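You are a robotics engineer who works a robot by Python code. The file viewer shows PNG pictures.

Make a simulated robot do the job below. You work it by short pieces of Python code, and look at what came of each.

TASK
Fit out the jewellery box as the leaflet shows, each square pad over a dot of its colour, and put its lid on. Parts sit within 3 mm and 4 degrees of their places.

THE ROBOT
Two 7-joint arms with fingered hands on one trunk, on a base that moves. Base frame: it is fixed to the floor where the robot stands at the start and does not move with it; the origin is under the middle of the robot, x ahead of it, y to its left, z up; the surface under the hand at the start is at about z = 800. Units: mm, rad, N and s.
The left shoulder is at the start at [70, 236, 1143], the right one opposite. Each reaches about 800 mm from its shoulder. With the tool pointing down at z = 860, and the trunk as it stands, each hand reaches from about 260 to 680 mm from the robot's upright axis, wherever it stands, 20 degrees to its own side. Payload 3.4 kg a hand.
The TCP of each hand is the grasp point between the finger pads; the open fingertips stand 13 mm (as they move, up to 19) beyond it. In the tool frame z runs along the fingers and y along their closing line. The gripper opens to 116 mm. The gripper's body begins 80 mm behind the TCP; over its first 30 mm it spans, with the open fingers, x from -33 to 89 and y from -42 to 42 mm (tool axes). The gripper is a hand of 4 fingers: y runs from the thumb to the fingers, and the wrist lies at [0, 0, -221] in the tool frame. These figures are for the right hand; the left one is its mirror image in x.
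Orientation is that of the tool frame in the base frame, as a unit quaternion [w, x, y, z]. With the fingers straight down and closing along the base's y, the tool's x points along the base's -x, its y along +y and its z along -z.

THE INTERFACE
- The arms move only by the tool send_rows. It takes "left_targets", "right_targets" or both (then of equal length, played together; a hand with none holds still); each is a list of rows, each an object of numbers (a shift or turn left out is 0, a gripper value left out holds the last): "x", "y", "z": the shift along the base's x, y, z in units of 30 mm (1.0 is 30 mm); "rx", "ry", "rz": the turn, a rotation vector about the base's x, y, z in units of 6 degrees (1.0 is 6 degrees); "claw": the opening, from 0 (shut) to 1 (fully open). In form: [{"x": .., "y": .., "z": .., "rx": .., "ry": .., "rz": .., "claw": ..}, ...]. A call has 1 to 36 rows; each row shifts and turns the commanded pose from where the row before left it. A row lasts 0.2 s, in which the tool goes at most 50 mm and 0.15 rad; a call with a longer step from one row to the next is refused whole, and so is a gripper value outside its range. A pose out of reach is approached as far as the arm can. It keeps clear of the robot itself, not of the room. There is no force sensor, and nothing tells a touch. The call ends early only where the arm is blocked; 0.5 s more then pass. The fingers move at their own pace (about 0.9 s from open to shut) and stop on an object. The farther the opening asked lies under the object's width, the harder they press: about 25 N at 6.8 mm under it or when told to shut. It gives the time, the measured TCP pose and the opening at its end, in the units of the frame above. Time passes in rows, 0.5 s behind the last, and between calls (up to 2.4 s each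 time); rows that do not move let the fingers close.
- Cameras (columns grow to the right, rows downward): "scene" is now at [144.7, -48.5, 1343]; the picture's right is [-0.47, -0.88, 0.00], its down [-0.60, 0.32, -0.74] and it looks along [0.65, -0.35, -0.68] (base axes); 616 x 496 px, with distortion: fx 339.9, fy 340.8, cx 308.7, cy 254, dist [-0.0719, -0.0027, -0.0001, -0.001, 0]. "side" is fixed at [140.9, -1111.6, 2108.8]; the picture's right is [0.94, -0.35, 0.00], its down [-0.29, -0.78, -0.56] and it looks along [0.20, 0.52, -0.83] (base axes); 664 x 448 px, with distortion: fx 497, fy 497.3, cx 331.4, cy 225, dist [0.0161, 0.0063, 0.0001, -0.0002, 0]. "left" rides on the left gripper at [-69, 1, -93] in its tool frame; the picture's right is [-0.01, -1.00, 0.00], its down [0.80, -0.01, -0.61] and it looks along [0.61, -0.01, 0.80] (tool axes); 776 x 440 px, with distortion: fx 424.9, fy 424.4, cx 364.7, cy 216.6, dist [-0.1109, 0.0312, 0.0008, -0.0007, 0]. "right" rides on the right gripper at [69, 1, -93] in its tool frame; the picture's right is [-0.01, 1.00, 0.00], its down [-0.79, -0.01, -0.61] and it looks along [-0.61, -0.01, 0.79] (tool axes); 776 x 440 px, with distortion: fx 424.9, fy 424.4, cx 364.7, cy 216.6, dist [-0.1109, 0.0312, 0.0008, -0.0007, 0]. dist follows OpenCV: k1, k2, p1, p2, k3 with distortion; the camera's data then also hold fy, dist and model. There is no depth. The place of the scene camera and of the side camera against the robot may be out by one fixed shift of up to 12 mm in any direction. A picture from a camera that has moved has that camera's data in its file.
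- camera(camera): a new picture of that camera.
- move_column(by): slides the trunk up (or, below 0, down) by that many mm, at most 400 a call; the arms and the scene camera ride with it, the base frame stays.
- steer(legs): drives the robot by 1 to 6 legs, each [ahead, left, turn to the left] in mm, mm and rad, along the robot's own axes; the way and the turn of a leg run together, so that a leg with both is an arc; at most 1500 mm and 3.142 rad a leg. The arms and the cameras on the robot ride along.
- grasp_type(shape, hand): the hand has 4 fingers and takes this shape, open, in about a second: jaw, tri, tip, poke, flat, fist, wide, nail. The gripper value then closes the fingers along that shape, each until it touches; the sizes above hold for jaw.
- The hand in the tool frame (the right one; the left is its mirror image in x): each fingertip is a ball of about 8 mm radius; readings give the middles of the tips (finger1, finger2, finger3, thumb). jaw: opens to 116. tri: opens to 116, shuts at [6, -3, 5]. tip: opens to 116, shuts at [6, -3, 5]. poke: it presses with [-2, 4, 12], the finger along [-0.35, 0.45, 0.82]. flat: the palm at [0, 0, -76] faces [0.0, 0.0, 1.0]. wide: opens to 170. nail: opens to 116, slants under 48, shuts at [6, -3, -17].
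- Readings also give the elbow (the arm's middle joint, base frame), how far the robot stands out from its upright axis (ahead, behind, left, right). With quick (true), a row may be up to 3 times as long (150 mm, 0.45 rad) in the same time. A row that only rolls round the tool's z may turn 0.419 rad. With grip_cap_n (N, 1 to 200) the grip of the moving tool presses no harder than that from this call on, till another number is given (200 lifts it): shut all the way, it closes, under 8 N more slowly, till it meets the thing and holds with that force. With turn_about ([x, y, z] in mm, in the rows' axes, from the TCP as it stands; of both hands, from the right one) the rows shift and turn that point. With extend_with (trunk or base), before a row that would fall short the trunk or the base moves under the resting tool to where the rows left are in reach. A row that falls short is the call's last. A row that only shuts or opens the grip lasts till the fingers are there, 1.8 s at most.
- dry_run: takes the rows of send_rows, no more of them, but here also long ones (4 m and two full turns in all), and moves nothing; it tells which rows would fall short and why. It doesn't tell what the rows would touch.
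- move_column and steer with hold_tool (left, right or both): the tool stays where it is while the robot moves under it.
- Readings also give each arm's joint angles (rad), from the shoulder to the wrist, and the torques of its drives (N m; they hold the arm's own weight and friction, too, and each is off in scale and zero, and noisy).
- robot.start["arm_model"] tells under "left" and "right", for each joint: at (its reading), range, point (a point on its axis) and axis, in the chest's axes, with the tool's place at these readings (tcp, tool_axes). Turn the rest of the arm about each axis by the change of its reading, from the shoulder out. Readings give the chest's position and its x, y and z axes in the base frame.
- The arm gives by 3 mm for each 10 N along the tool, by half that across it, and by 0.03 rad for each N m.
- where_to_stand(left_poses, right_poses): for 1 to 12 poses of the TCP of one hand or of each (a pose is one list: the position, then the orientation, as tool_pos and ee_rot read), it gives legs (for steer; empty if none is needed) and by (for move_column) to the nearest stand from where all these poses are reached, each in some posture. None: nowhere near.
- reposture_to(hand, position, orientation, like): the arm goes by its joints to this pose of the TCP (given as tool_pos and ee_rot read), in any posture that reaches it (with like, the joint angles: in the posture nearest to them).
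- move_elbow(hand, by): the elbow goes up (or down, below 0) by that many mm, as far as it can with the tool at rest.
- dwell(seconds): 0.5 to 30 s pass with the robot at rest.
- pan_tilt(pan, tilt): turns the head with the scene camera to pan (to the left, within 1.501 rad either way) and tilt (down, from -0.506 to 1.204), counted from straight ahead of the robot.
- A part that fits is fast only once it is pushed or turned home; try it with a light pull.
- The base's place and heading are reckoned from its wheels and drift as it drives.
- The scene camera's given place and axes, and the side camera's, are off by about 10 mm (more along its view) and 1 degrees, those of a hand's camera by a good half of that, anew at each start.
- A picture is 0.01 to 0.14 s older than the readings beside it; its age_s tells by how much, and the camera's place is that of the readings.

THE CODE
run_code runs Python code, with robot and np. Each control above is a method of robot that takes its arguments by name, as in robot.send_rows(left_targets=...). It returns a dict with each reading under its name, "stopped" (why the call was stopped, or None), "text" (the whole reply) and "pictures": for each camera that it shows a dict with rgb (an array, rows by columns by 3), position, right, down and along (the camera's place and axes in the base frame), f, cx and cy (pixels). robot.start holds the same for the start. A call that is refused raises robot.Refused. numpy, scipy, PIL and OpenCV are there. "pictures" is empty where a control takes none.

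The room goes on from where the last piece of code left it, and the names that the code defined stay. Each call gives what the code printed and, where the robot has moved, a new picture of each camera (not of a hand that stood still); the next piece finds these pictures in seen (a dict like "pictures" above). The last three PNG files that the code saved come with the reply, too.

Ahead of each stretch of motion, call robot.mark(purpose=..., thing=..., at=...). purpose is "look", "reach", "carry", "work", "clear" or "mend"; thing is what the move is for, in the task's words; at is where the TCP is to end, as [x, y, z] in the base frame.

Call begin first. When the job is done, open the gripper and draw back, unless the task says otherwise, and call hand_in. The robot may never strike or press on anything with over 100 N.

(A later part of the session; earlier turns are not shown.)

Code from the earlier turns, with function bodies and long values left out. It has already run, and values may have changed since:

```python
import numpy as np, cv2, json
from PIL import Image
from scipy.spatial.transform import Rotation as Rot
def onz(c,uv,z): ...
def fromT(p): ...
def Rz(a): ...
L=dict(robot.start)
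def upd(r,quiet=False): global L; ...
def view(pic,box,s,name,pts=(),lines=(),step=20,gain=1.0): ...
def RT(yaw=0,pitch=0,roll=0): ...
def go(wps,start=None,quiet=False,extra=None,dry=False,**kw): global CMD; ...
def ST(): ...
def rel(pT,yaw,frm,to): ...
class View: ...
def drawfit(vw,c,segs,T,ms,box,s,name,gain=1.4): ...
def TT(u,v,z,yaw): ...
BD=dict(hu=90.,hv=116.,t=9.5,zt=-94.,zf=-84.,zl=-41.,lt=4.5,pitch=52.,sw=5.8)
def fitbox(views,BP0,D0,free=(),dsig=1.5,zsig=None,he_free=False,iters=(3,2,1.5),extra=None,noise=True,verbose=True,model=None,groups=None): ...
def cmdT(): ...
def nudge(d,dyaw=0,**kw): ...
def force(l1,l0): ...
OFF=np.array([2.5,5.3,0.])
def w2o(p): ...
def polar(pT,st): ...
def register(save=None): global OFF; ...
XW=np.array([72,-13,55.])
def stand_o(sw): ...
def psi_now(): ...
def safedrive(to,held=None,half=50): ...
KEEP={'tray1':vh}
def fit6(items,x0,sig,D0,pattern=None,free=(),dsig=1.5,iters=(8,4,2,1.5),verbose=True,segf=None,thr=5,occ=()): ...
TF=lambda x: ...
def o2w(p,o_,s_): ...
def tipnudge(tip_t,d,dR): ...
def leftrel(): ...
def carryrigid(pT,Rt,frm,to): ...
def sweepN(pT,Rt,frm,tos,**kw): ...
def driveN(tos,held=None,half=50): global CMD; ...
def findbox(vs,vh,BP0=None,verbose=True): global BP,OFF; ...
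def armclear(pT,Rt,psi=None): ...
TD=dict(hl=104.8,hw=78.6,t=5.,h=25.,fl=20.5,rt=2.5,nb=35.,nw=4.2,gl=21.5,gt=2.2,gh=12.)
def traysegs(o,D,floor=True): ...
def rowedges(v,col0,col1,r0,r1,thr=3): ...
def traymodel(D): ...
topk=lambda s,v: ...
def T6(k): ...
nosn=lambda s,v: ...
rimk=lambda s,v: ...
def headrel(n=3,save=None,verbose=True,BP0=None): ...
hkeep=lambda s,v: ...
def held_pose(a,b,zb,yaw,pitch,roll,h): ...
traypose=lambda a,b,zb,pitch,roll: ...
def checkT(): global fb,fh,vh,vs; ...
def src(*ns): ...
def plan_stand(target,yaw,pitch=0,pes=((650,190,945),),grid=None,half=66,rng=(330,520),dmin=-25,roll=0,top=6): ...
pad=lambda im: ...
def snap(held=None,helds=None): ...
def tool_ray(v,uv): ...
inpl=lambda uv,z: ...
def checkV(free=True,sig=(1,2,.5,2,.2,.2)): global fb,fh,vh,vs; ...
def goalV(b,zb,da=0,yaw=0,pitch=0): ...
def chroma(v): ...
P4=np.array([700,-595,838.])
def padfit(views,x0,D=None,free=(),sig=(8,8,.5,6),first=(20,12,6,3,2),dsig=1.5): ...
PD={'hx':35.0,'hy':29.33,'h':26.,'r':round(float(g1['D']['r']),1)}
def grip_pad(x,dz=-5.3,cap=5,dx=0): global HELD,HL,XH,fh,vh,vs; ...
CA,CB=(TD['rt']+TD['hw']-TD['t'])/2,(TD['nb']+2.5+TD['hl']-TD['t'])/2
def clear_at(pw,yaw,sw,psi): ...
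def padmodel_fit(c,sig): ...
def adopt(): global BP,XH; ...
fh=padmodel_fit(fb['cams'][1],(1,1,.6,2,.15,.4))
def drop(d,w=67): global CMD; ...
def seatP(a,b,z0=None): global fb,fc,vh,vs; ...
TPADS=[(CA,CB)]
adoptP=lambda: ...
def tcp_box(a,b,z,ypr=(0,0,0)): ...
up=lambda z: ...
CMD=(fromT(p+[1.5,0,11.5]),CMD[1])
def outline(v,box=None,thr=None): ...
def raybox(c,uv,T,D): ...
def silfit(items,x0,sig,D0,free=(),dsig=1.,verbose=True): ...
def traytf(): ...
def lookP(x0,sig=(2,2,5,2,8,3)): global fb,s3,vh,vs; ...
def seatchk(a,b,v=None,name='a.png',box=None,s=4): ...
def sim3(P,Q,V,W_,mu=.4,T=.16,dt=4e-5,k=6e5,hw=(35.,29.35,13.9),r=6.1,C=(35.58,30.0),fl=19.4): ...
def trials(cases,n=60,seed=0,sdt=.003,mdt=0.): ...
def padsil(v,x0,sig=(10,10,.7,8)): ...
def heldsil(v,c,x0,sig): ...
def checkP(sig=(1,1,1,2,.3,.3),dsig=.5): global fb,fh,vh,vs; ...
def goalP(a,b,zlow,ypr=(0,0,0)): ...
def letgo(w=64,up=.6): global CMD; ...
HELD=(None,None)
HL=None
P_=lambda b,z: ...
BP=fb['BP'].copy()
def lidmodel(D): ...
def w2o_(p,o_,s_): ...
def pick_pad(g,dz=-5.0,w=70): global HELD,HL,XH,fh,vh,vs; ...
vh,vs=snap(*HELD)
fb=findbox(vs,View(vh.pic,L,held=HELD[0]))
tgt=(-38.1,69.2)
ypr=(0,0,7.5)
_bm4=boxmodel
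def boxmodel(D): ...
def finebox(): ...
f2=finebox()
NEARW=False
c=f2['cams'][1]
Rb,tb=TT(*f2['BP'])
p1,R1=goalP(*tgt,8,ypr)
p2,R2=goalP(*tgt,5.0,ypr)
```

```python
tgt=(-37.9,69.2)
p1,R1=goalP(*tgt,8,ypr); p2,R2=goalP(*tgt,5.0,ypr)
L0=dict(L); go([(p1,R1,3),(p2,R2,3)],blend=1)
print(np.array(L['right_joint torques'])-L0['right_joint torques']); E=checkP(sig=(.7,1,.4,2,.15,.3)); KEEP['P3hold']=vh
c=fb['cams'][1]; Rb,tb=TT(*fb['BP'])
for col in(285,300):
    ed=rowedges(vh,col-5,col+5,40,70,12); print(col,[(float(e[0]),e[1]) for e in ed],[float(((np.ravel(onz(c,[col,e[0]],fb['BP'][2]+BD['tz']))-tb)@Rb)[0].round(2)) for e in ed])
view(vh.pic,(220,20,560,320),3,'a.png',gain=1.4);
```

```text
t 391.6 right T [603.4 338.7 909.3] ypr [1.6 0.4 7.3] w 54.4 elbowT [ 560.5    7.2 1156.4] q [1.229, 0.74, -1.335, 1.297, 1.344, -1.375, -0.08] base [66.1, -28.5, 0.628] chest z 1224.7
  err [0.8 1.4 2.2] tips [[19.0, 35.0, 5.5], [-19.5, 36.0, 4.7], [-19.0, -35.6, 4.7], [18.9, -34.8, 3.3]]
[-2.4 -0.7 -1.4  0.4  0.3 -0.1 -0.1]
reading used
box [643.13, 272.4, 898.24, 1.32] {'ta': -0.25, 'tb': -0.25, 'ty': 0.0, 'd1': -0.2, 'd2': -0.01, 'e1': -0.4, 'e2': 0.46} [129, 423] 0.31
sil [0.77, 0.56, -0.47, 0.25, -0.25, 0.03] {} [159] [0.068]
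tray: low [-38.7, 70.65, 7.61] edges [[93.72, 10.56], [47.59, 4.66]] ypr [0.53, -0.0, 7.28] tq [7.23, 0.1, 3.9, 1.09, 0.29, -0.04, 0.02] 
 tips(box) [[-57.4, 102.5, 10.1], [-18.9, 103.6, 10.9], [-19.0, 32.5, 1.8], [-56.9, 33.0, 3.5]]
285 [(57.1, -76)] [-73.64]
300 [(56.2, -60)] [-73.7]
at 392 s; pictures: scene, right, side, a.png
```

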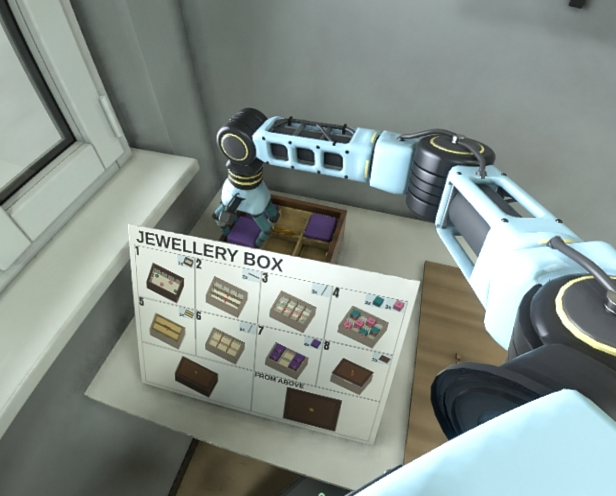

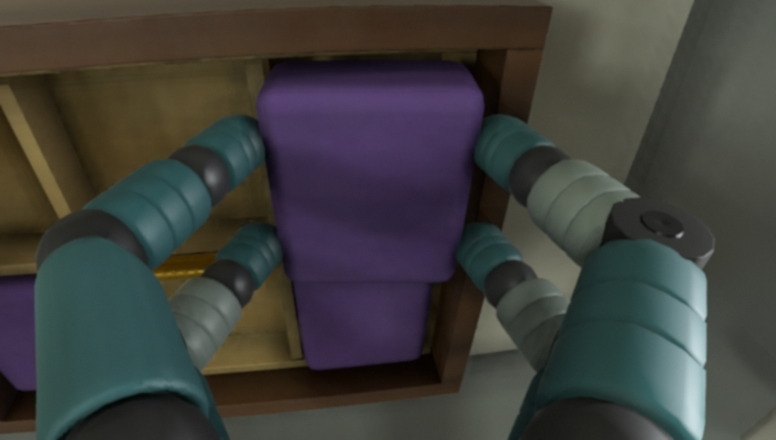

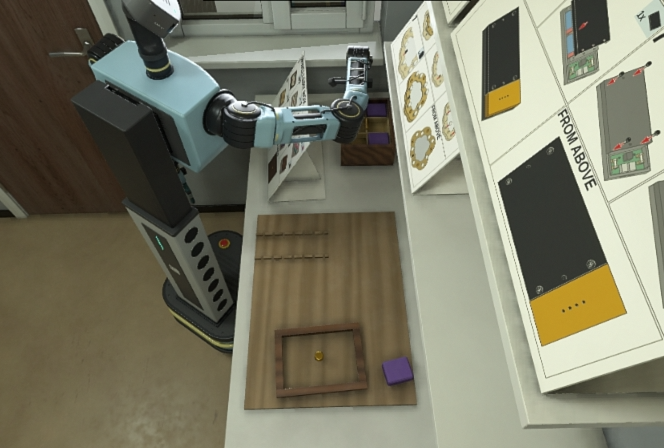

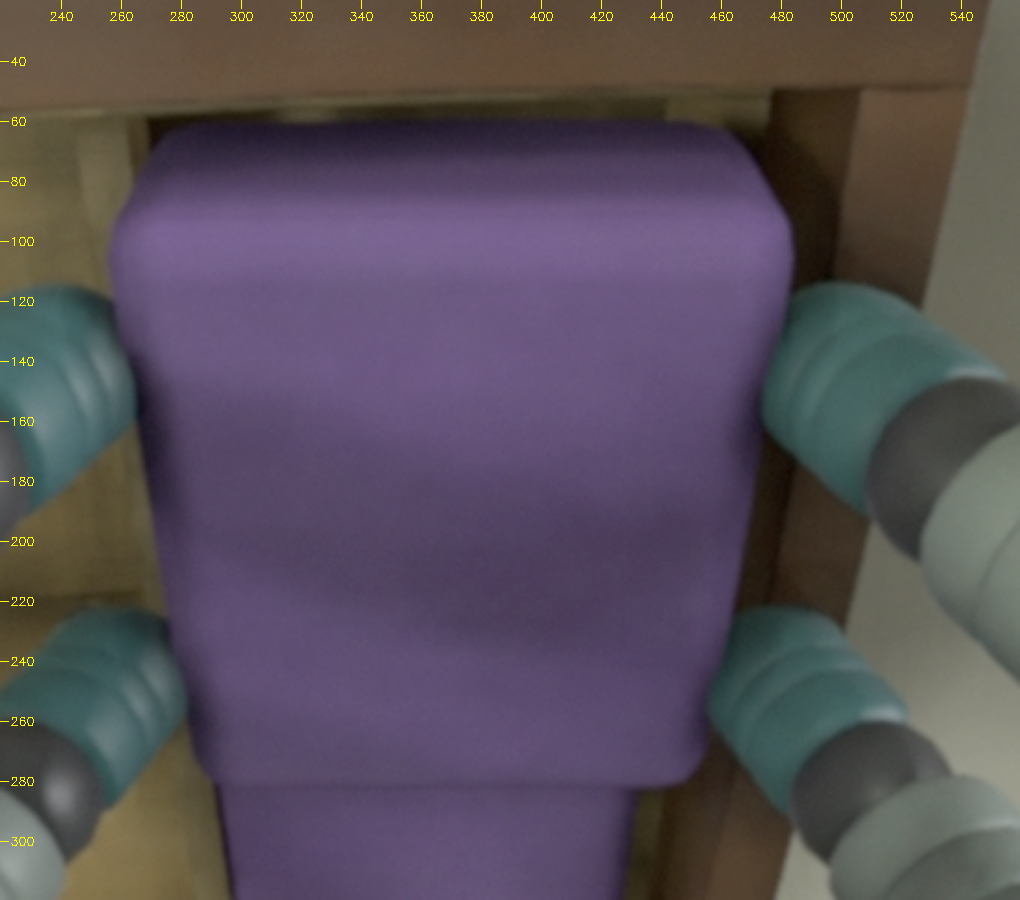

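```python
print(force(L,L0))
a_=KEEP['P3c'].pic['rgb']; b_=vh.pic['rgb']
def sh(box):
    x0,y0,x1,y1=box; f=lambda im:cv2.GaussianBlur(((im[...,1].astype('f4')-im[...,0])/(im.astype('f4').sum(2)+20)*300).clip(-20,30),(0,0),1)[y0:y1,x0:x1]
    W=np.eye(2,3,dtype='f4')
    try: cv2.findTransformECC(f(a_),f(b_),W,cv2.MOTION_TRANSLATION)
    except Exception as e: return 'fail'
    return W[:,2].round(2).tolist()
for nm,bx in[('thumb near-left',(200,105,262,150)),('finger1 near-right',(482,105,545,150)),('far-left',(222,214,275,262)),('far-right',(464,214,516,262))]: print(nm,sh(bx))
A_=view(a_,(190,40,560,320),2.4,None,gain=1.5); B_=view(b_,(190,40,560,320),2.4,None,gain=1.8)
Image.fromarray(np.hstack([A_,B_])).save('a.png')
view(vs.pic,(205,175,305,255),11,'b.png',gain=1.5);
```

```text
(array([2.2, 1.2, 4.1]), [-0.35, 0.19, -0.02])
thumb near-left [-0.7599999904632568, 0.7400000095367432]
finger1 near-right [-1.6799999475479126, -0.5799999833106995]
far-left [0.1899999976158142, -0.1899999976158142]
far-right [-0.8100000023841858, -0.8100000023841858]
at 392 s; pictures: a.png, b.png
```

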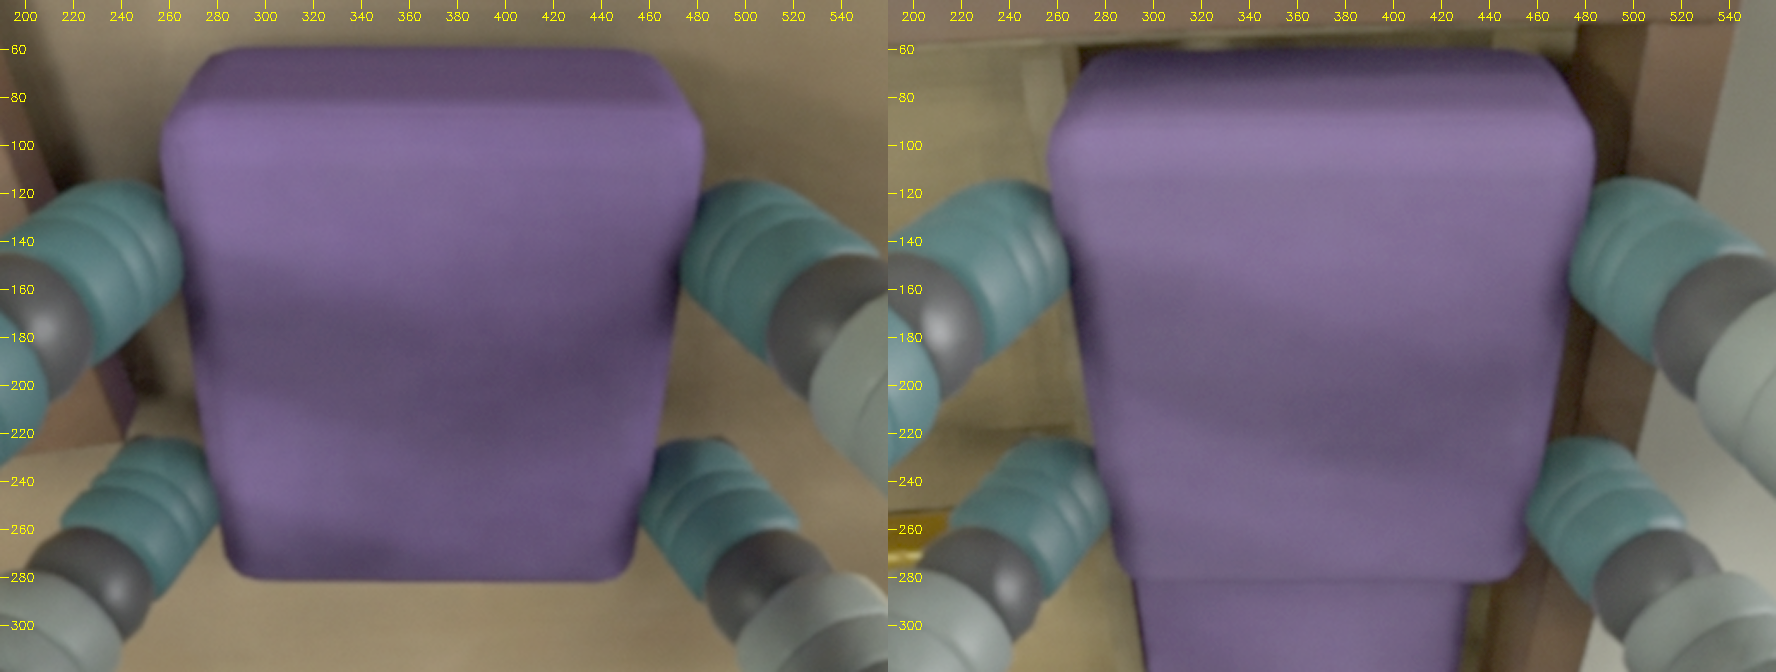

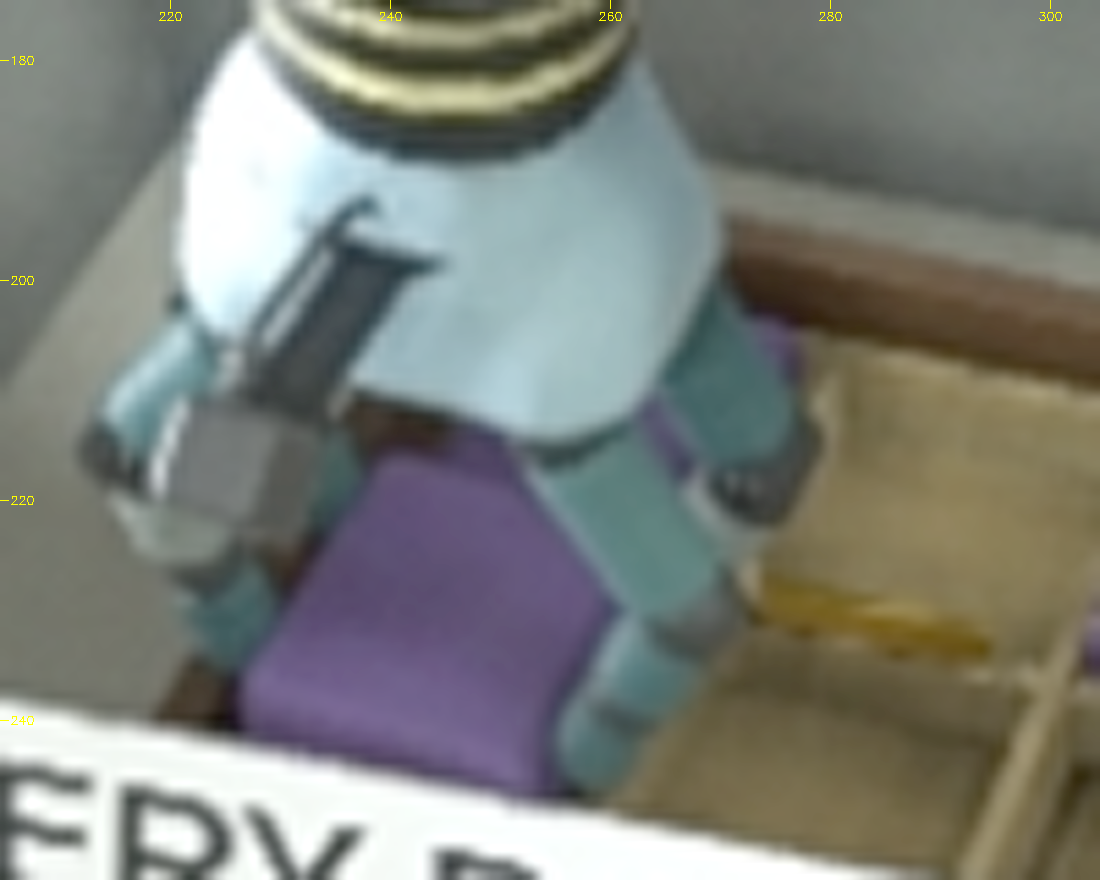

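```python
def trials2(cases,n=40,seed=0,sdt=.004,mdt=0.,r=3.,mu=.5):
    rg=np.random.default_rng(seed); z=rg.normal(size=(n,9)); P=[];Q=[];V=[];W_=[]
    for roll,db in cases:
        for q in z:
            R_=Rot.from_euler('ZYX',[q[0]*.15,q[1]*.4,roll+q[2]*.4],degrees=True).as_matrix(); R0_=Rot.from_euler('ZYX',[0,0,roll],degrees=True).as_matrix()
            zb=17.6+8.4-(R0_@[19,35.3,13.9-4.8])[2]; low=R0_@[0,0,-7.8]
            P.append([-low[0]+np.clip(q[3]*.25,-.4,.4),db-low[1]+q[4]*.25,zb]); Q.append(R_); w=-208*(mdt+sdt*q[5])
            V.append([-w*8.5,q[6]*6,0]); W_.append([q[7]*.4,w,0])
    zc,_=sim3(*[np.array(x) for x in(P,Q,V,W_)],r=r,mu=mu); zc=zc.reshape(len(cases),n)
    for c_,z_ in zip(cases,zc): print(c_,'seated',round((z_<r-18.4).mean(),2),'light jam',round(((z_>=r-18.4)&(z_<0)).mean(),2),'caught',round((z_>=0).mean(),2))
trials2([(0,0),(3,0),(3,-.5),(4.5,0),(4.5,-.5),(4.5,-1),(6,0),(6,-.5),(6,-1),(7.5,-.3),(7.5,-.8),(8.3,.3)])
```

```text
(0, 0) seated 0.88 light jam 0.1 caught 0.02
(3, 0) seated 0.95 light jam 0.02 caught 0.02
(3, -0.5) seated 0.95 light jam 0.02 caught 0.02
(4.5, 0) seated 0.98 light jam 0.02 caught 0.0
(4.5, -0.5) seated 0.95 light jam 0.05 caught 0.0
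(4.5, -1) seated 0.92 light jam 0.0 caught 0.08
(6, 0) seated 1.0 light jam 0.0 caught 0.0
(6, -0.5) seated 0.98 light jam 0.0 caught 0.02
(6, -1) seated 0.68 light jam 0.1 caught 0.22
(7.5, -0.3) seated 0.98 light jam 0.0 caught 0.02
(7.5, -0.8) seated 0.9 light jam 0.0 caught 0.1
(8.3, 0.3) seated 0.9 light jam 0.08 caught 0.02
at 392 s; pictures: none, as the robot has not moved
```

```python
Rb,tb=TT(*fb['BP']); dR=Rot.from_rotvec(Rb[:,0]*np.radians(-1.2)).as_matrix()
p1,R1=tipnudge((0,35.5,4.8),Rz(np.radians(BP[3]))@[1.0,.3,0],dR); print(p1-cmdT())
go([(p1,R1)],v=2)
print(np.array(L['right_joint torques'])-L0['right_joint torques']); E=checkP(sig=(.7,1,.4,2,.15,.3)); KEEP['P3hold2']=vh
c=fb['cams'][1]; Rb,tb=TT(*fb['BP'])
for col in(285,300):
    ed=rowedges(vh,col-5,col+5,40,70,12); print(col,[(float(e[0]),e[1]) for e in ed],[float(((np.ravel(onz(c,[col,e[0]],fb['BP'][2]+BD['tz']))-tb)@Rb)[0].round(2)) for e in ed])
view(vh.pic,(220,20,560,320),3,'a.png',gain=1.6);
```

```text
[1.  0.3 0.8]
t 392.3 right T [603.6 338.6 908.9] ypr [1.7 0.2 6.2] w 54.4 elbowT [ 560.3   11.6 1159. ] q [1.236, 0.724, -1.34, 1.276, 1.346, -1.395, -0.086] base [66.1, -28.5, 0.628] chest z 1224.6
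  err [0.1 1.  1.1] tips [[19.0, 35.0, 5.5], [-19.5, 36.0, 4.7], [-19.0, -35.6, 4.7], [18.9, -34.8, 3.3]]
[-1.2 -0.4 -1.2  0.3  0.2 -0.1 -0.1]
box [642.91, 271.34, 897.22, 1.32] {'ta': -0.22, 'tb': -0.23, 'ty': 0.02, 'd1': -0.19, 'd2': 0.02, 'e1': -0.39, 'e2': 0.43} [132, 435] 0.31
sil [0.68, 0.6, -0.32, 0.16, -0.25, -0.01] {} [165] [0.066]
tray: low [-38.39, 70.23, 6.93] edges [[93.34, 9.43], [47.12, 4.43]] ypr [0.52, 0.03, 6.18] tq [8.43, 0.46, 4.13, 1.01, 0.18, -0.1, 0.0] 
 tips(box) [[-57.2, 102.4, 9.0], [-18.7, 103.5, 9.7], [-18.7, 32.3, 2.0], [-56.6, 32.7, 3.7]]
285 [(56.1, -74)] [-73.67]
300 [(55.6, -70)] [-73.65]
at 392 s; pictures: scene, side, a.png
```

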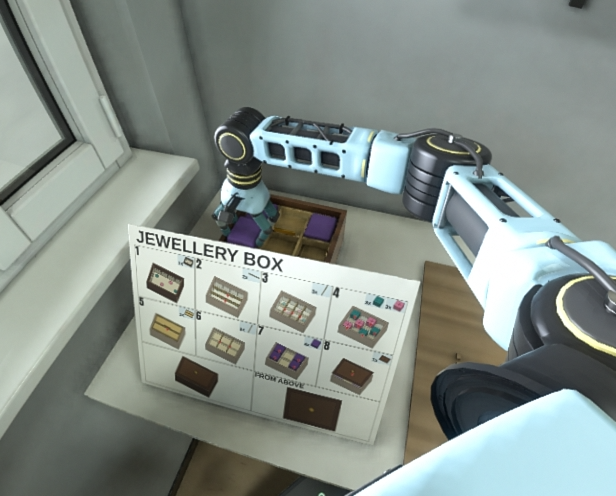

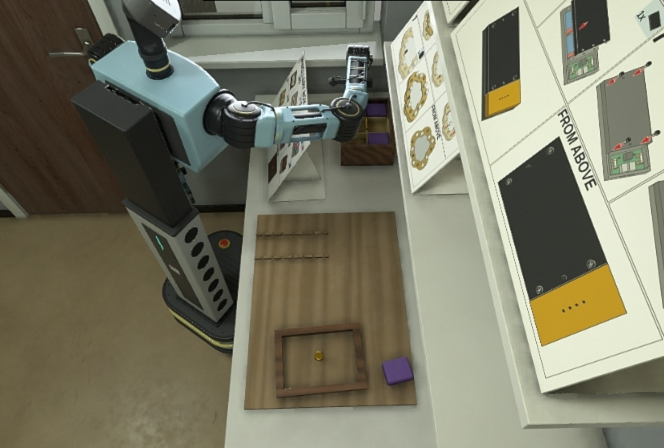

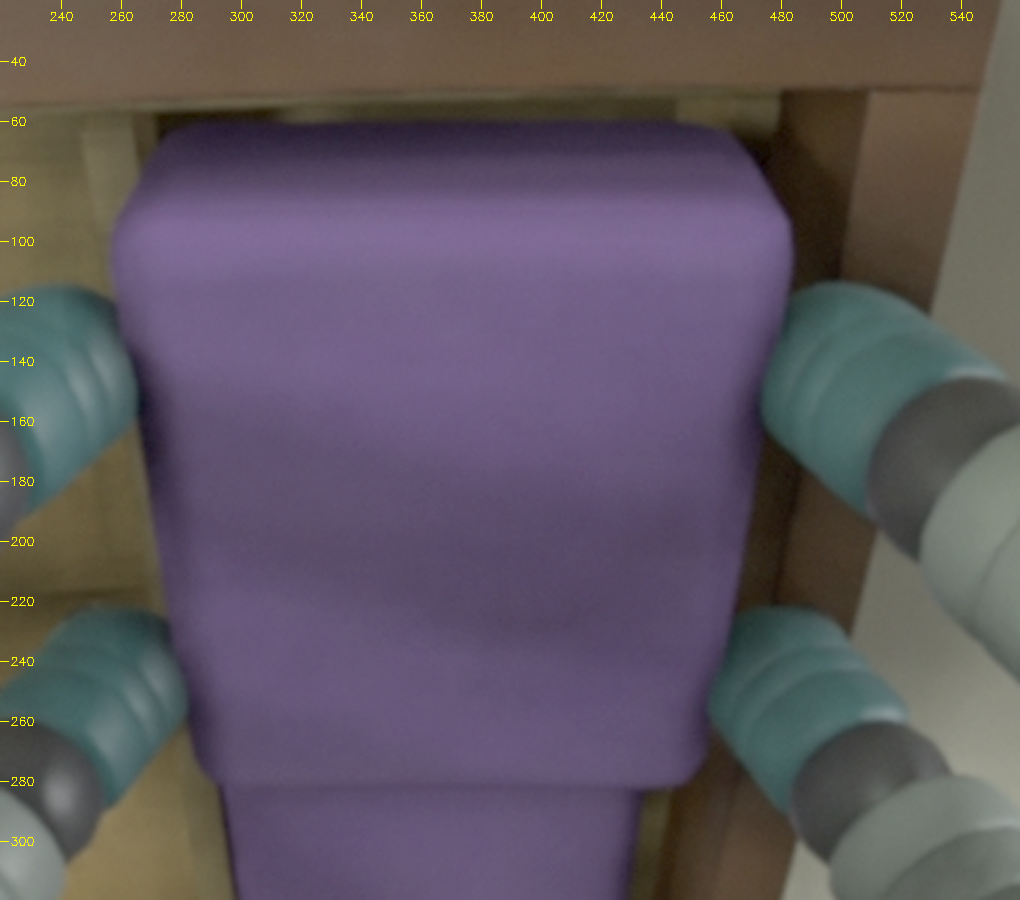

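```python
s_=0.984; PD0=dict(PD); PD={k:v*s_ for k,v in PD0.items()}; print(PD)
cam_t=(vh.cam()['position']-vh.p)@vh.R; XH=fh['x'].copy(); XH[:3]=cam_t+(XH[:3]-cam_t)*s_; print(XH)
robot.mark(purpose='mend',thing='purple pad',at=[float(q) for q in fromT(cmdT()+[.4,0,2.5])])
nudge([.4,0,2.5],v=3)
print(np.array(L['right_joint torques'])-L0['right_joint torques']); E=checkP(sig=(.7,1,.4,2,.15,.3))
def nearwall():
    c=fb['cams'][1]; Rb,tb=TT(*fb['BP']); out=[]
    for col in(285,300):
        ed=rowedges(vh,col-5,col+5,36,70,25); out+=[float(((np.ravel(onz(c,[col,e[0]],fb['BP'][2]+BD['tz']))-tb)@Rb)[0].round(2)) for e in ed]
    print('near wall in box',out,'model',round(-73.68+fb['D']['ta'],2))
nearwall()
```

```text
{'hx': 34.44, 'hy': 28.8804, 'h': 27.3552, 'r': 6.0024}
[ 1.8  0.6 -1.9  0.2 -0.3 -0. ]
t 393.1 right T [602.7 339.3 909.7] ypr [1.7 0.1 6.3] w 54.5 elbowT [ 557.8   16.3 1160.9] q [1.237, 0.726, -1.339, 1.279, 1.344, -1.398, -0.082] base [66.0, -28.5, 0.628] chest z 1224.6
  err [-1.2  1.7 -0.6] tips [[19.0, 35.0, 5.5], [-19.5, 36.0, 4.7], [-19.0, -35.6, 4.7], [18.9, -34.8, 4.4]]
[-0.  -0.   0.   0.5 -0.   0.  -0. ]
box [643.67, 271.21, 898.39, 1.29] {'ta': -0.24, 'tb': -0.16, 'ty': 0.01, 'd1': -0.21, 'd2': 0.04, 'e1': -0.41, 'e2': 0.4} [130, 431] 0.33
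sil [1.83, 0.55, -1.8, 0.02, -0.25, -0.08] {} [157] [0.046]
tray: low [-39.87, 69.99, 10.01] edges [[92.74, 12.44], [47.24, 7.58]] ypr [0.36, -0.07, 6.1] tq [9.6, 0.78, 5.33, 1.19, -0.03, 0.02, 0.05] 
 tips(box) [[-57.6, 102.5, 10.3], [-19.1, 103.6, 11.0], [-19.1, 32.4, 3.3], [-57.0, 33.0, 3.8]]
near wall in box [-73.6, -73.6] model -73.92
at 393 s; pictures: scene, side
```

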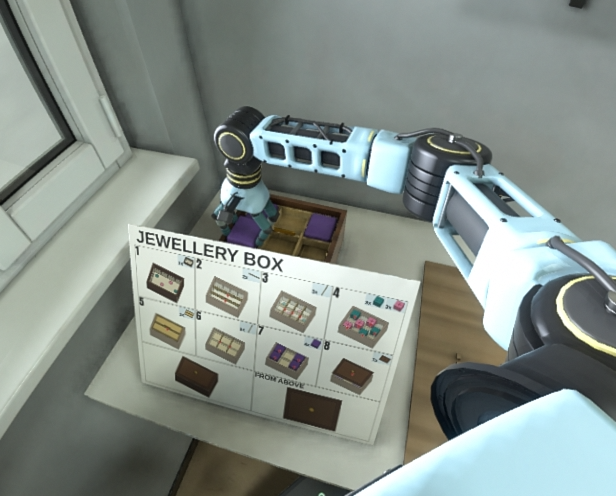

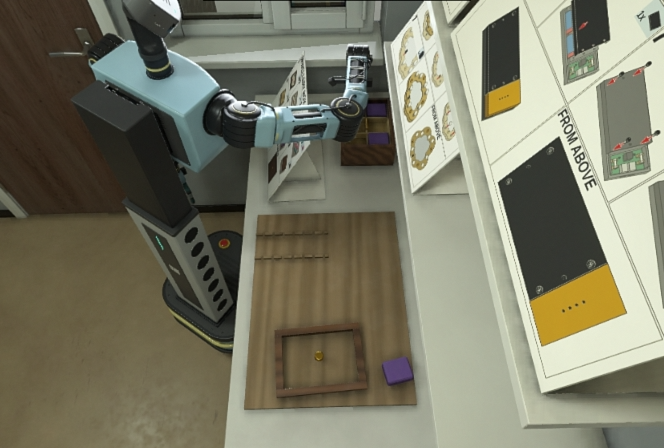

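```python
adopt(); XH=fh['x'].copy(); ypr=(0,0,6.)
robot.mark(purpose='carry',thing='purple pad',at=[float(q) for q in fromT(cmdT()+[2,0,-2.5])])
p1,R1=goalP(-37.8,69.35,10.2,ypr); print(p1-cmdT())
go([(p1,R1)],v=2); E=checkP(sig=(.7,1,.4,2,.15,.3)); nearwall()
```

```text
[ 2.1 -0.6  0.2]
t 393.8 right T [606.1 338.4 910.4] ypr [1.2 0.4 6.2] w 54.5 elbowT [ 557.8   16.3 1160.9] q [1.237, 0.726, -1.337, 1.272, 1.344, -1.396, -0.082] base [66.0, -28.5, 0.628] chest z 1224.7
  err [ 0.   1.4 -0.1] tips [[19.0, 35.0, 5.5], [-19.5, 36.0, 4.7], [-19.0, -35.6, 4.7], [18.9, -34.8, 4.4]]
box [643.21, 271.43, 898.54, 1.3] {'ta': -0.38, 'tb': -0.29, 'ty': -0.03, 'd1': -0.25, 'd2': -0.01, 'e1': -0.4, 'e2': 0.54} [129, 374] 0.3
sil [1.83, 0.56, -1.81, -0.08, -0.27, -0.15] {} [168] [0.057]
tray: low [-37.17, 69.26, 10.14] edges [[92.02, 12.53], [46.51, 7.74]] ypr [-0.21, 0.05, 6.01] tq [9.13, 0.9, 5.14, 0.52, -0.06, 0.05, -0.05] 
 tips(box) [[-54.6, 101.8, 10.4], [-16.1, 102.6, 11.1], [-16.8, 31.5, 3.4], [-54.7, 32.3, 4.0]]
near wall in box [-73.45, -73.48] model -74.06
at 394 s; pictures: scene, side
```

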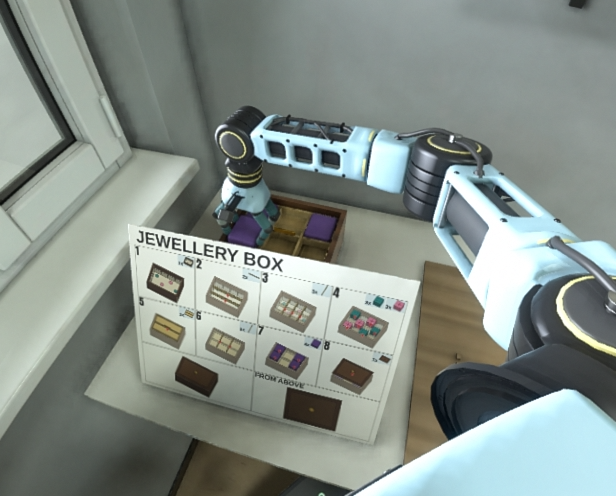

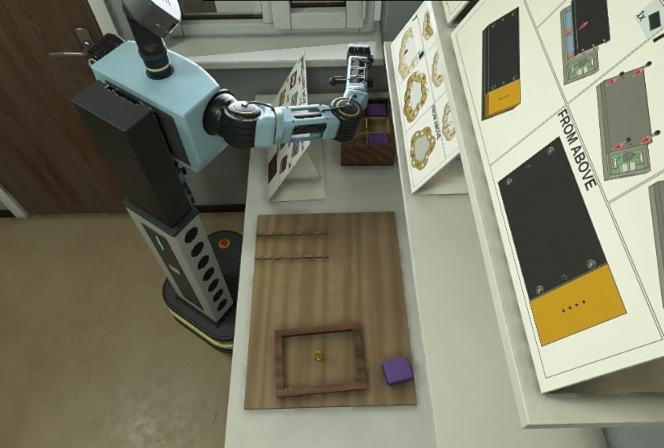

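```python
L0=dict(L); nudge(Rz(np.radians(BP[3]))@[-.1,-.25,-2.7],v=2)
print(np.array(L['right_joint torques'])-L0['right_joint torques']); E=checkP(sig=(.7,1,.4,2,.15,.3)); nearwall(); KEEP['P3hold3']=vh
```

```text
t 394.5 right T [606.3 338.3 908.3] ypr [1.2 0.2 6.2] w 54.5 elbowT [ 559.7    9.3 1154.9] q [1.234, 0.728, -1.337, 1.272, 1.342, -1.395, -0.082] base [66.1, -28.5, 0.628] chest z 1224.6
  err [0.4 1.5 0.5] tips [[19.0, 35.0, 5.5], [-19.5, 36.0, 4.7], [-19.0, -35.6, 4.7], [18.9, -34.8, 4.4]]
[-0.2  0.3  0.   0.3  0.   0.1  0.1]
box [642.88, 271.42, 897.64, 1.26] {'ta': -0.21, 'tb': -0.15, 'ty': -0.03, 'd1': -0.24, 'd2': 0.02, 'e1': -0.46, 'e2': 0.45} [128, 373] 0.3
sil [1.87, 0.54, -1.81, -0.1, -0.26, -0.14] {} [164] [0.065]
tray: low [-37.24, 68.82, 8.31] edges [[91.57, 10.71], [46.07, 5.9]] ypr [-0.23, -0.02, 6.03] tq [8.96, 1.23, 5.18, 0.78, -0.06, 0.14, 0.02] 
 tips(box) [[-54.5, 101.5, 8.6], [-16.0, 102.4, 9.3], [-16.7, 31.2, 1.6], [-54.6, 32.0, 2.1]]
near wall in box [-73.21, -73.21] model -73.89
at 394 s; pictures: scene, side
```

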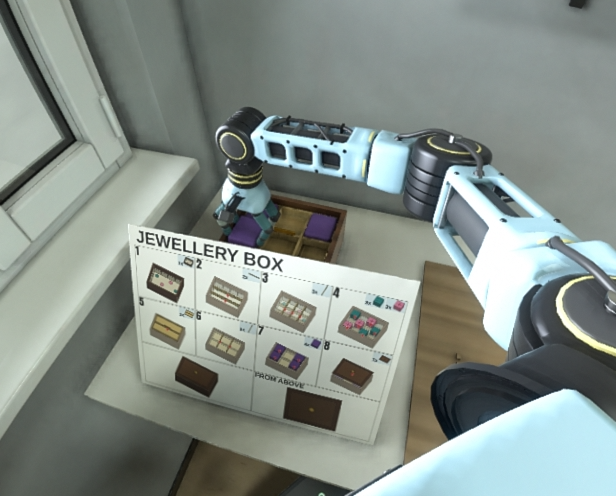

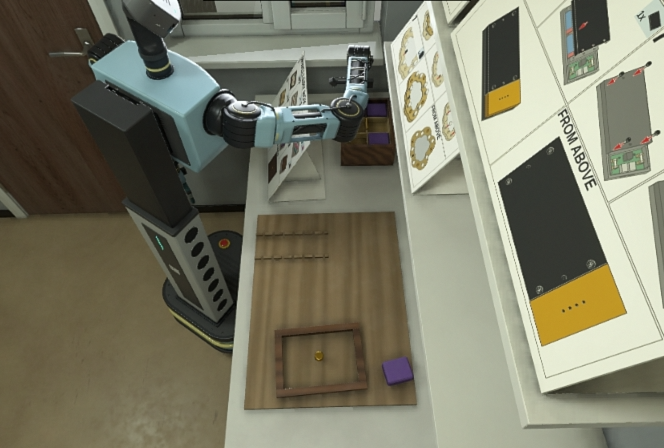

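```python
adopt()
p=cmdT(); robot.mark(purpose='clear',thing='purple pad',at=[float(q) for q in fromT(p+[0,0,30])])
r=upd(robot.send_rows(right_targets=[{'z':-1.0/30},{'x':0.},{'claw':62.5/116},{'z':1.5/30}]),True); CMD=(fromT(p+[0,0,.5]),CMD[1]); print(L['right_grip_width'],L['right_joint torques'])
HELD=(None,None); HL=None; TPADS.append((-CA,CB))
vh,vs=snap(); KEEP['P3rel']=vh; fb=fitbox([vs,vh],BP,BD,iters=(7,4,2,1.5),zsig=2.,free=('ta','tb','ty'),dsig=.5)
f0,f1=seatchk(-CA,CB,name='a.png',box=(220,20,540,400),s=3)
```

```text
62.1 [9.27, 1.58, 5.27, 1.14, 0.01, -0.02, 0.06]
box [[642.53, 270.5, 898.92, 1.3]] {'ta': np.float64(-0.12), 'tb': np.float64(-0.1), 'ty': np.float64(-0.02)} n [135, 495] mad [0.2, 0.29]
fit [-37.79, 69.56, 11.81, -0.21, -0.28, -0.24] {} [102] [0.17]
fit [-38.14, 68.81, 9.31, -0.23, -0.42, -0.06] {} [77] [0.1]
at 396 s; pictures: scene, right, side, a.png
```

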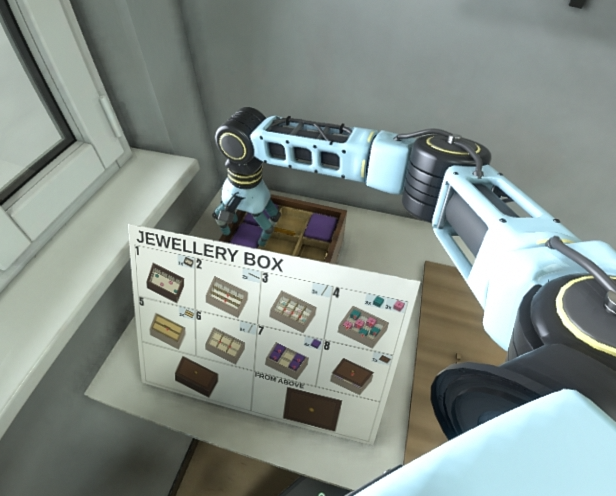

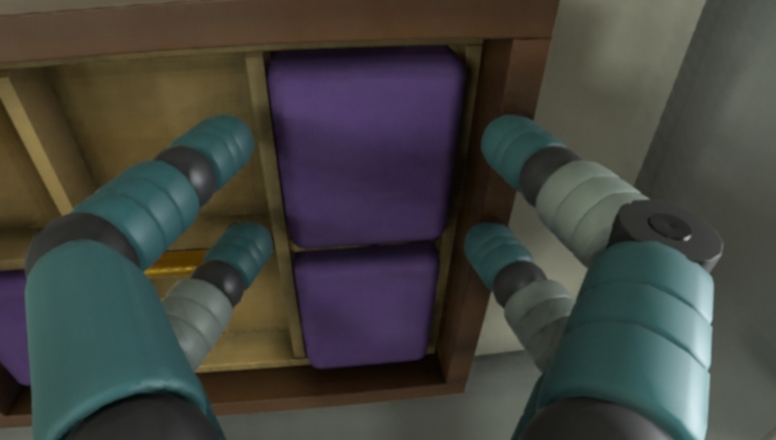

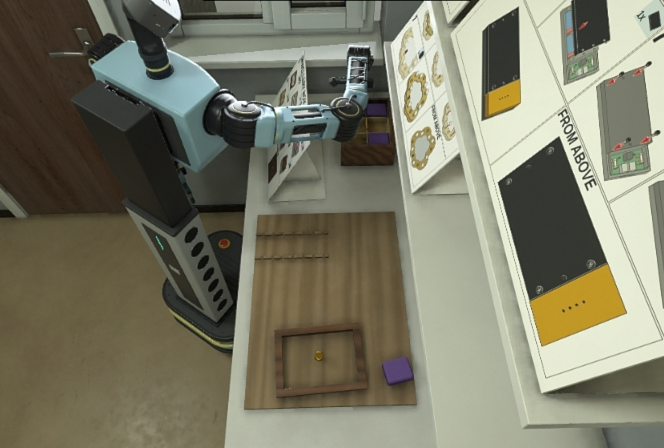

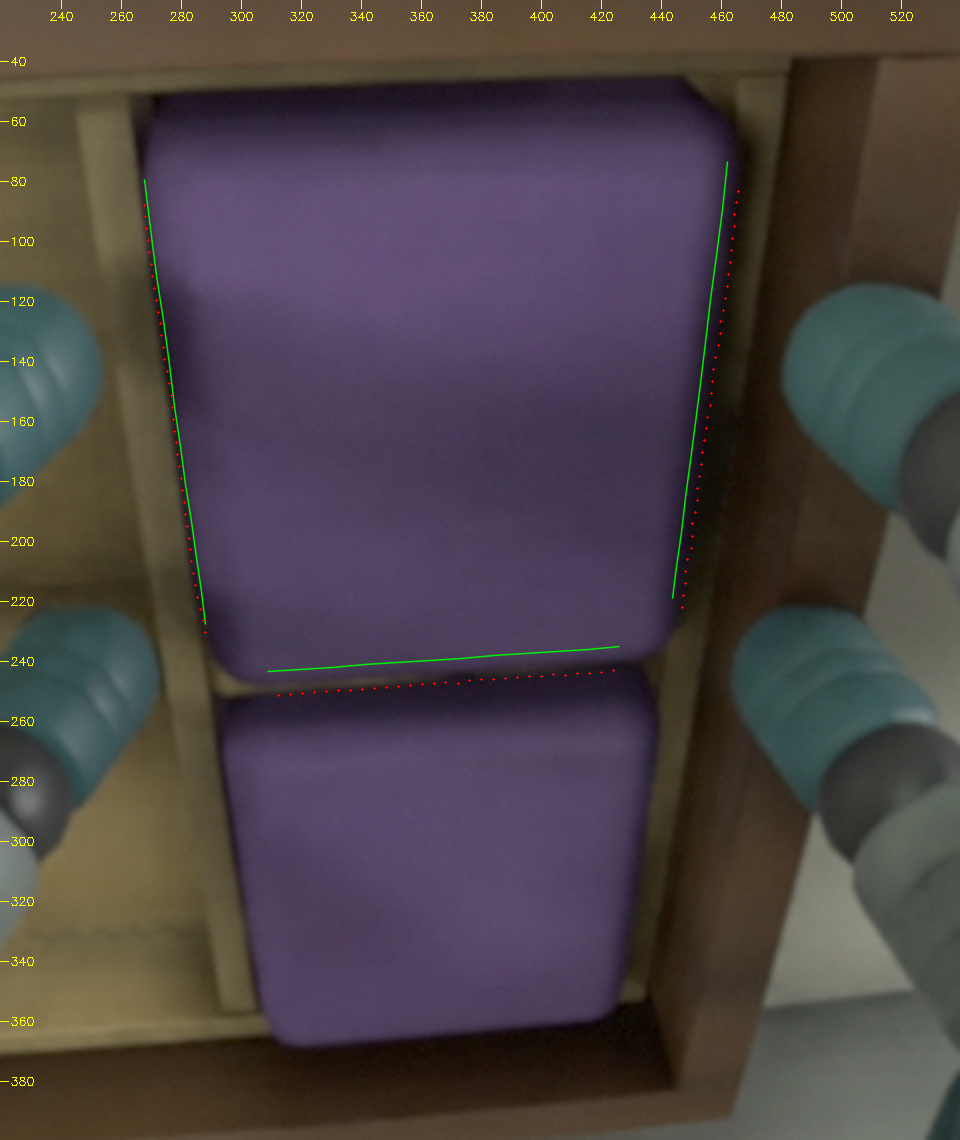

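```python
adoptP()
v=KEEP['P3a_s']; o_,s_0=KEEP['P3a_off']
v2=KEEP['T2a_s']; o2,s2_=KEEP['T2a_off']
for vv,oo,ss in[(v2,o2,s2_),(KEEP['T1a_s'],)+KEEP['T1a_off']]:
    g2=fit6([(chroma(vv),vv.cam(),TF)],np.r_[w2o_(P4+[0,0,4],oo,ss),13+oo[2]],[8,8,.5,8],PD,iters=(8,5,3,2)); print(o2w(g2['x'][:3],oo,ss),g2['x'][3]-oo[2])
out=[]
for pe in[(650,200,945),(665,215,945)]:
  pe=np.array(pe,float)
  for mid in[None,(35,-110,33),(45,-150,30),(50,-170,35)]:
    for sw in[(u,v_,p_) for u in(55,70,85) for v_ in(-270,-300,-330) for p_ in(5,10,15)]:
        d_,a_=polar(P4,sw)
        if d_>528 or a_<-25: continue
        tos=([stand_o(mid)] if mid else [])+[stand_o(sw)]; Re=RT(15+ST()[2]-tos[-1][2])
        d=sweepN(pe,Re,ST(),tos,psi=-10,half=70)
        if d['leaf']>=29 and d['box']>=15 and d['sill']>=23 and d['lowshelf']>=23 and d['wall']>=42:
            pa=rel(pe,0,ST(),tos[-1])[0]; out.append((round(float(np.hypot(*(tos[-1]-ST())[:2])+5*abs(tos[-1][2]-ST()[2])+np.linalg.norm((pa-w2o(P4))[:2]))),mid,sw,pe.tolist(),d,pa.round().tolist(),(d_,a_)))
out.sort(key=lambda x:x[0])
for o in out[:10]: print(o)
```

```text
fit [697.71, -565.93, 841.94, 15.22] {} [17] [0.23]
[ 687.5 -584.4  841.9] 13.807221543564633
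fit [694.9, -563.9, 841.93, 14.93] {} [10] [0.14]
[ 688.9 -584.5  841.9] 13.601710741229367
(552, (35, -110, 33), (85, -270, 10), [665.0, 215.0, 945.0], {'leaf': 89, 'wall': 99, 'shelf': 66, 'box': 32, 'lowshelf': 28, 'sill': 113}, [661.0, -518.0, 945.0], (519, -22))
(552, (45, -150, 30), (85, -270, 10), [665.0, 215.0, 945.0], {'leaf': 89, 'wall': 90, 'shelf': 66, 'box': 32, 'lowshelf': 28, 'sill': 113}, [661.0, -518.0, 945.0], (519, -22))
(552, (50, -170, 35), (85, -270, 10), [665.0, 215.0, 945.0], {'leaf': 89, 'wall': 91, 'shelf': 66, 'box': 32, 'lowshelf': 27, 'sill': 113}, [661.0, -518.0, 945.0], (519, -22))
(559, (35, -110, 33), (85, -300, 15), [665.0, 215.0, 945.0], {'leaf': 89, 'wall': 92, 'shelf': 66, 'box': 32, 'lowshelf': 23, 'sill': 113}, [681.0, -497.0, 945.0], (496, -25))
(559, (45, -150, 30), (85, -300, 15), [665.0, 215.0, 945.0], {'leaf': 89, 'wall': 93, 'shelf': 66, 'box': 32, 'lowshelf': 23, 'sill': 113}, [681.0, -497.0, 945.0], (496, -25))
(559, (50, -170, 35), (85, -300, 15), [665.0, 215.0, 945.0], {'leaf': 89, 'wall': 87, 'shelf': 66, 'box': 32, 'lowshelf': 23, 'sill': 113}, [681.0, -497.0, 945.0], (496, -25))
(566, (35, -110, 33), (85, -330, 15), [665.0, 215.0, 945.0], {'leaf': 89, 'wall': 91, 'shelf': 66, 'box': 32, 'lowshelf': 23, 'sill': 113}, [681.0, -527.0, 945.0], (492, -21))
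(566, (45, -150, 30), (85, -330, 15), [665.0, 215.0, 945.0], {'leaf': 89, 'wall': 92, 'shelf': 66, 'box': 32, 'lowshelf': 23, 'sill': 113}, [681.0, -527.0, 945.0], (492, -21))
(566, (50, -170, 35), (85, -330, 15), [665.0, 215.0, 945.0], {'leaf': 89, 'wall': 85, 'shelf': 66, 'box': 32, 'lowshelf': 23, 'sill': 113}, [681.0, -527.0, 945.0], (492, -21))
(568, (35, -110, 33), (70, -300, 15), [665.0, 215.0, 945.0], {'leaf': 89, 'wall': 101, 'shelf': 66, 'box': 32, 'lowshelf': 38, 'sill': 113}, [666.0, -497.0, 945.0], (511, -25))
at 396 s; pictures: none, as the robot has not moved
```

```python
P4=np.array([688.2,-584.5,840.]); PSw=(70,-310,10); MID2=(42,-150,30)
tos=[stand_o(MID2),stand_o(PSw)]; pe=np.array([665,215,945.]); Re=RT(15.8+ST()[2]-tos[-1][2])
d=sweepN(pe,Re,ST(),tos,psi=psi_now(),half=70); print(psi_now(),d,polar(P4,PSw)); assert d['leaf']>=29 and d['lowshelf']>=23
p=cmdT(); go([(p+[0,0,14],None,16),(p+[5,-10,32],None,32),(pe,Re,42)],blend=25,w=.14,claw=74/116,claw_at=(.5,1),grip_cap_n=200)
robot.mark(purpose='reach',thing='purple pad',at=[float(q) for q in fromT(w2o(P4))])
driveN(tos,half=70); vs=register()
vh,vs=snap(); KEEP['P4a']=vh; KEEP['P4a_s']=vs; KEEP['P4a_off']=(OFF.copy(),ST()); print(cmdT(),w2o(P4))
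g=padsil(vh,np.r_[w2o(P4),13.7+OFF[2]],sig=(10,10,2,8))
```

```text
-9.0 {'leaf': 91, 'wall': 91, 'shelf': 66, 'box': 32, 'lowshelf': 35, 'sill': 113} (514, -16)
t 398.6 right T [665.7 216.5 944.7] ypr [60.1  0.3  0.1] w 73.1 elbowT [ 580.2  -77.2 1182.9] q [1.276, 1.075, -1.344, 1.485, 1.438, -1.529, -1.236] base [66.0, -28.5, 0.628] chest z 1224.1
  err [ 0.7  1.5 -0.3] tips [[19.6, 44.8, 4.8], [-18.9, 44.6, 4.7], [-19.4, -44.9, 4.9], [18.9, -44.4, 3.8]]
sweep {'leaf': 101, 'wall': 91, 'shelf': 55, 'box': 32, 'lowshelf': 35, 'sill': 113}
t 402.1 right T [ 645.6 -560.4  944.2] ypr [15.6  0.5 -0. ] w 73.1 elbowT [ 380.  -713.3 1187.2] q [1.276, 1.075, -1.346, 1.485, 1.438, -1.529, -1.234] base [-39.4, -306.6, -0.144] chest z 1223.5
stand [  69.9 -301.1   12.1]
OFF [7.72, 1.72, 2.07, 4.66] 253 mad 0.13
[ 645.6 -560.4  945. ] [ 705.7 -560.   840. ]
sil [704.87, -561.1, 840.77, 14.98] {} [133] [0.091]
at 402 s; pictures: scene, right, left, side, a.png
```

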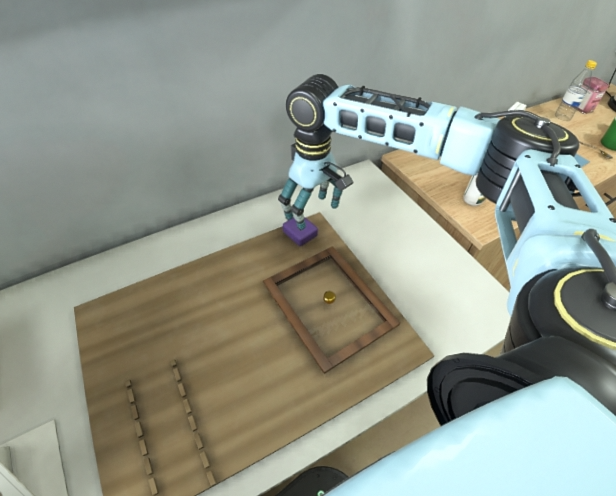

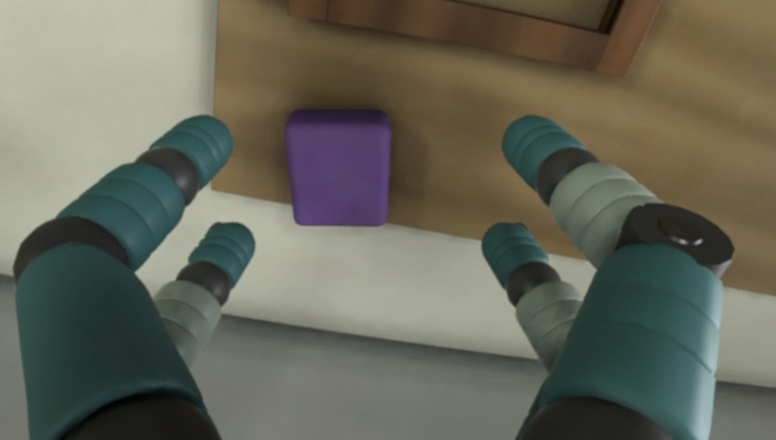

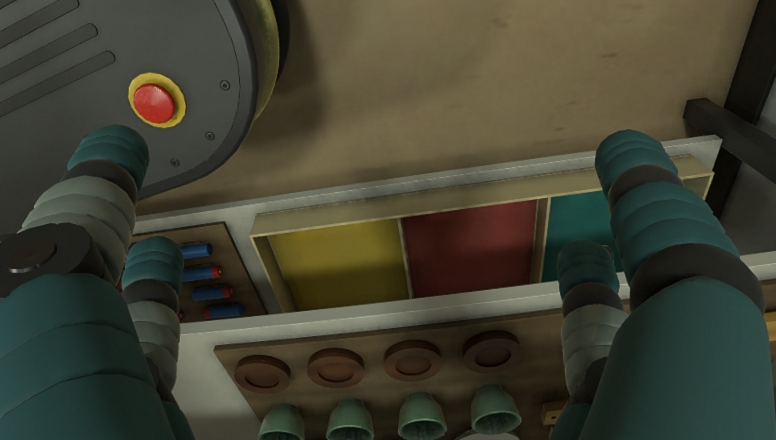

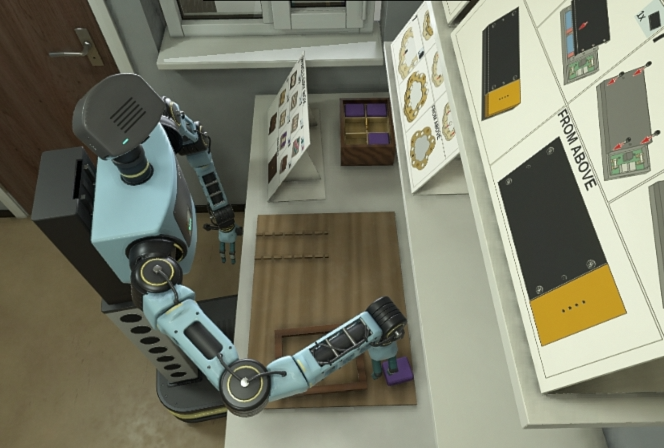

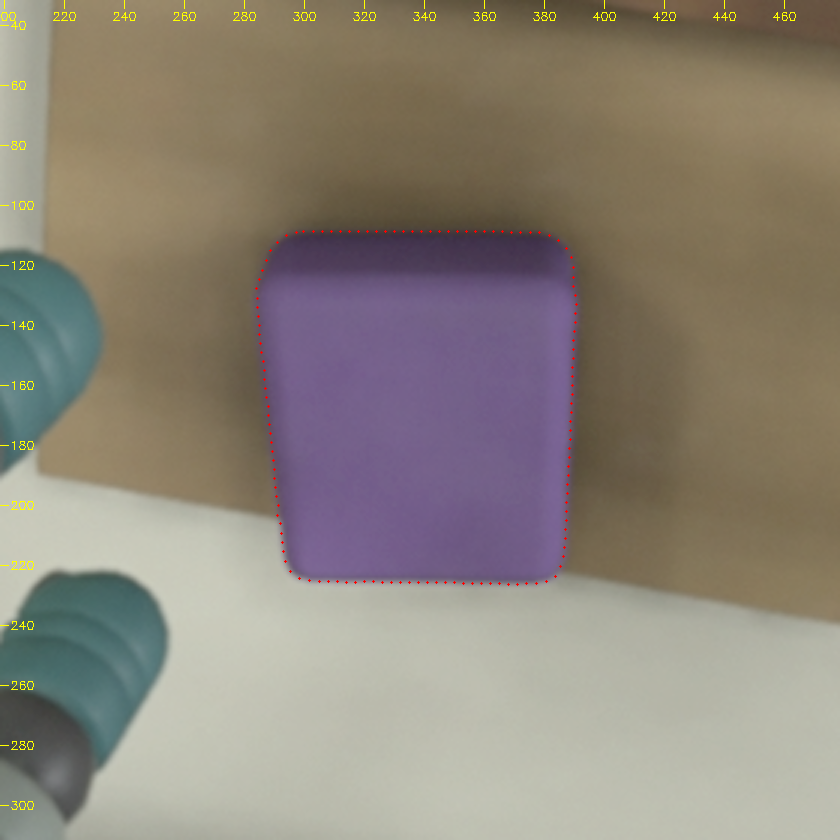

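```python
pick_pad(g,-4.2,68); KEEP['P4c']=vh; print(psi_now())
```

```text
t 403.6 right T [ 703.7 -561.   860.7] ypr [14.9  0.5  0.2] w 67.1 elbowT [ 416.4 -646.6 1149.1] q [1.192, 0.78, -1.363, 0.967, 1.388, -1.377, -1.443] base [-39.4, -306.6, -0.144] chest z 1223.5
  err [-1.2  0.1 -0.7] tips [[19.3, 41.8, 4.9], [-18.0, 42.0, 4.2], [-18.8, -41.8, 4.8], [19.7, -42.4, 4.2]]
sil [707.34, -561.43, 838.83, 14.92] {} [221] [0.037]
t 405.8 right T [ 707.7 -561.7  838.4] ypr [14.9  0.5  0.1] w 54.6 elbowT [ 423.7 -637.5 1142.7] q [1.161, 0.733, -1.363, 0.88, 1.381, -1.33, -1.482] base [-39.4, -306.6, -0.144] chest z 1223.5
  err [ 0.3 -0.1 -1. ] tips [[19.1, 36.0, 4.4], [-19.9, 36.4, 5.0], [-19.2, -34.6, 5.1], [18.5, -34.8, 3.6]]
expected [-0.0, 0.2, 0.6, -0.0, 0.0, 0.0]
level in hand [ 0.1 -0.4 -0.1]
sil [0.47, 0.5, -0.01, -0.49, -0.43, -0.13] {} [199] [0.038]
-3.0000000000000004
at 406 s; pictures: scene, right, side, a.png
```

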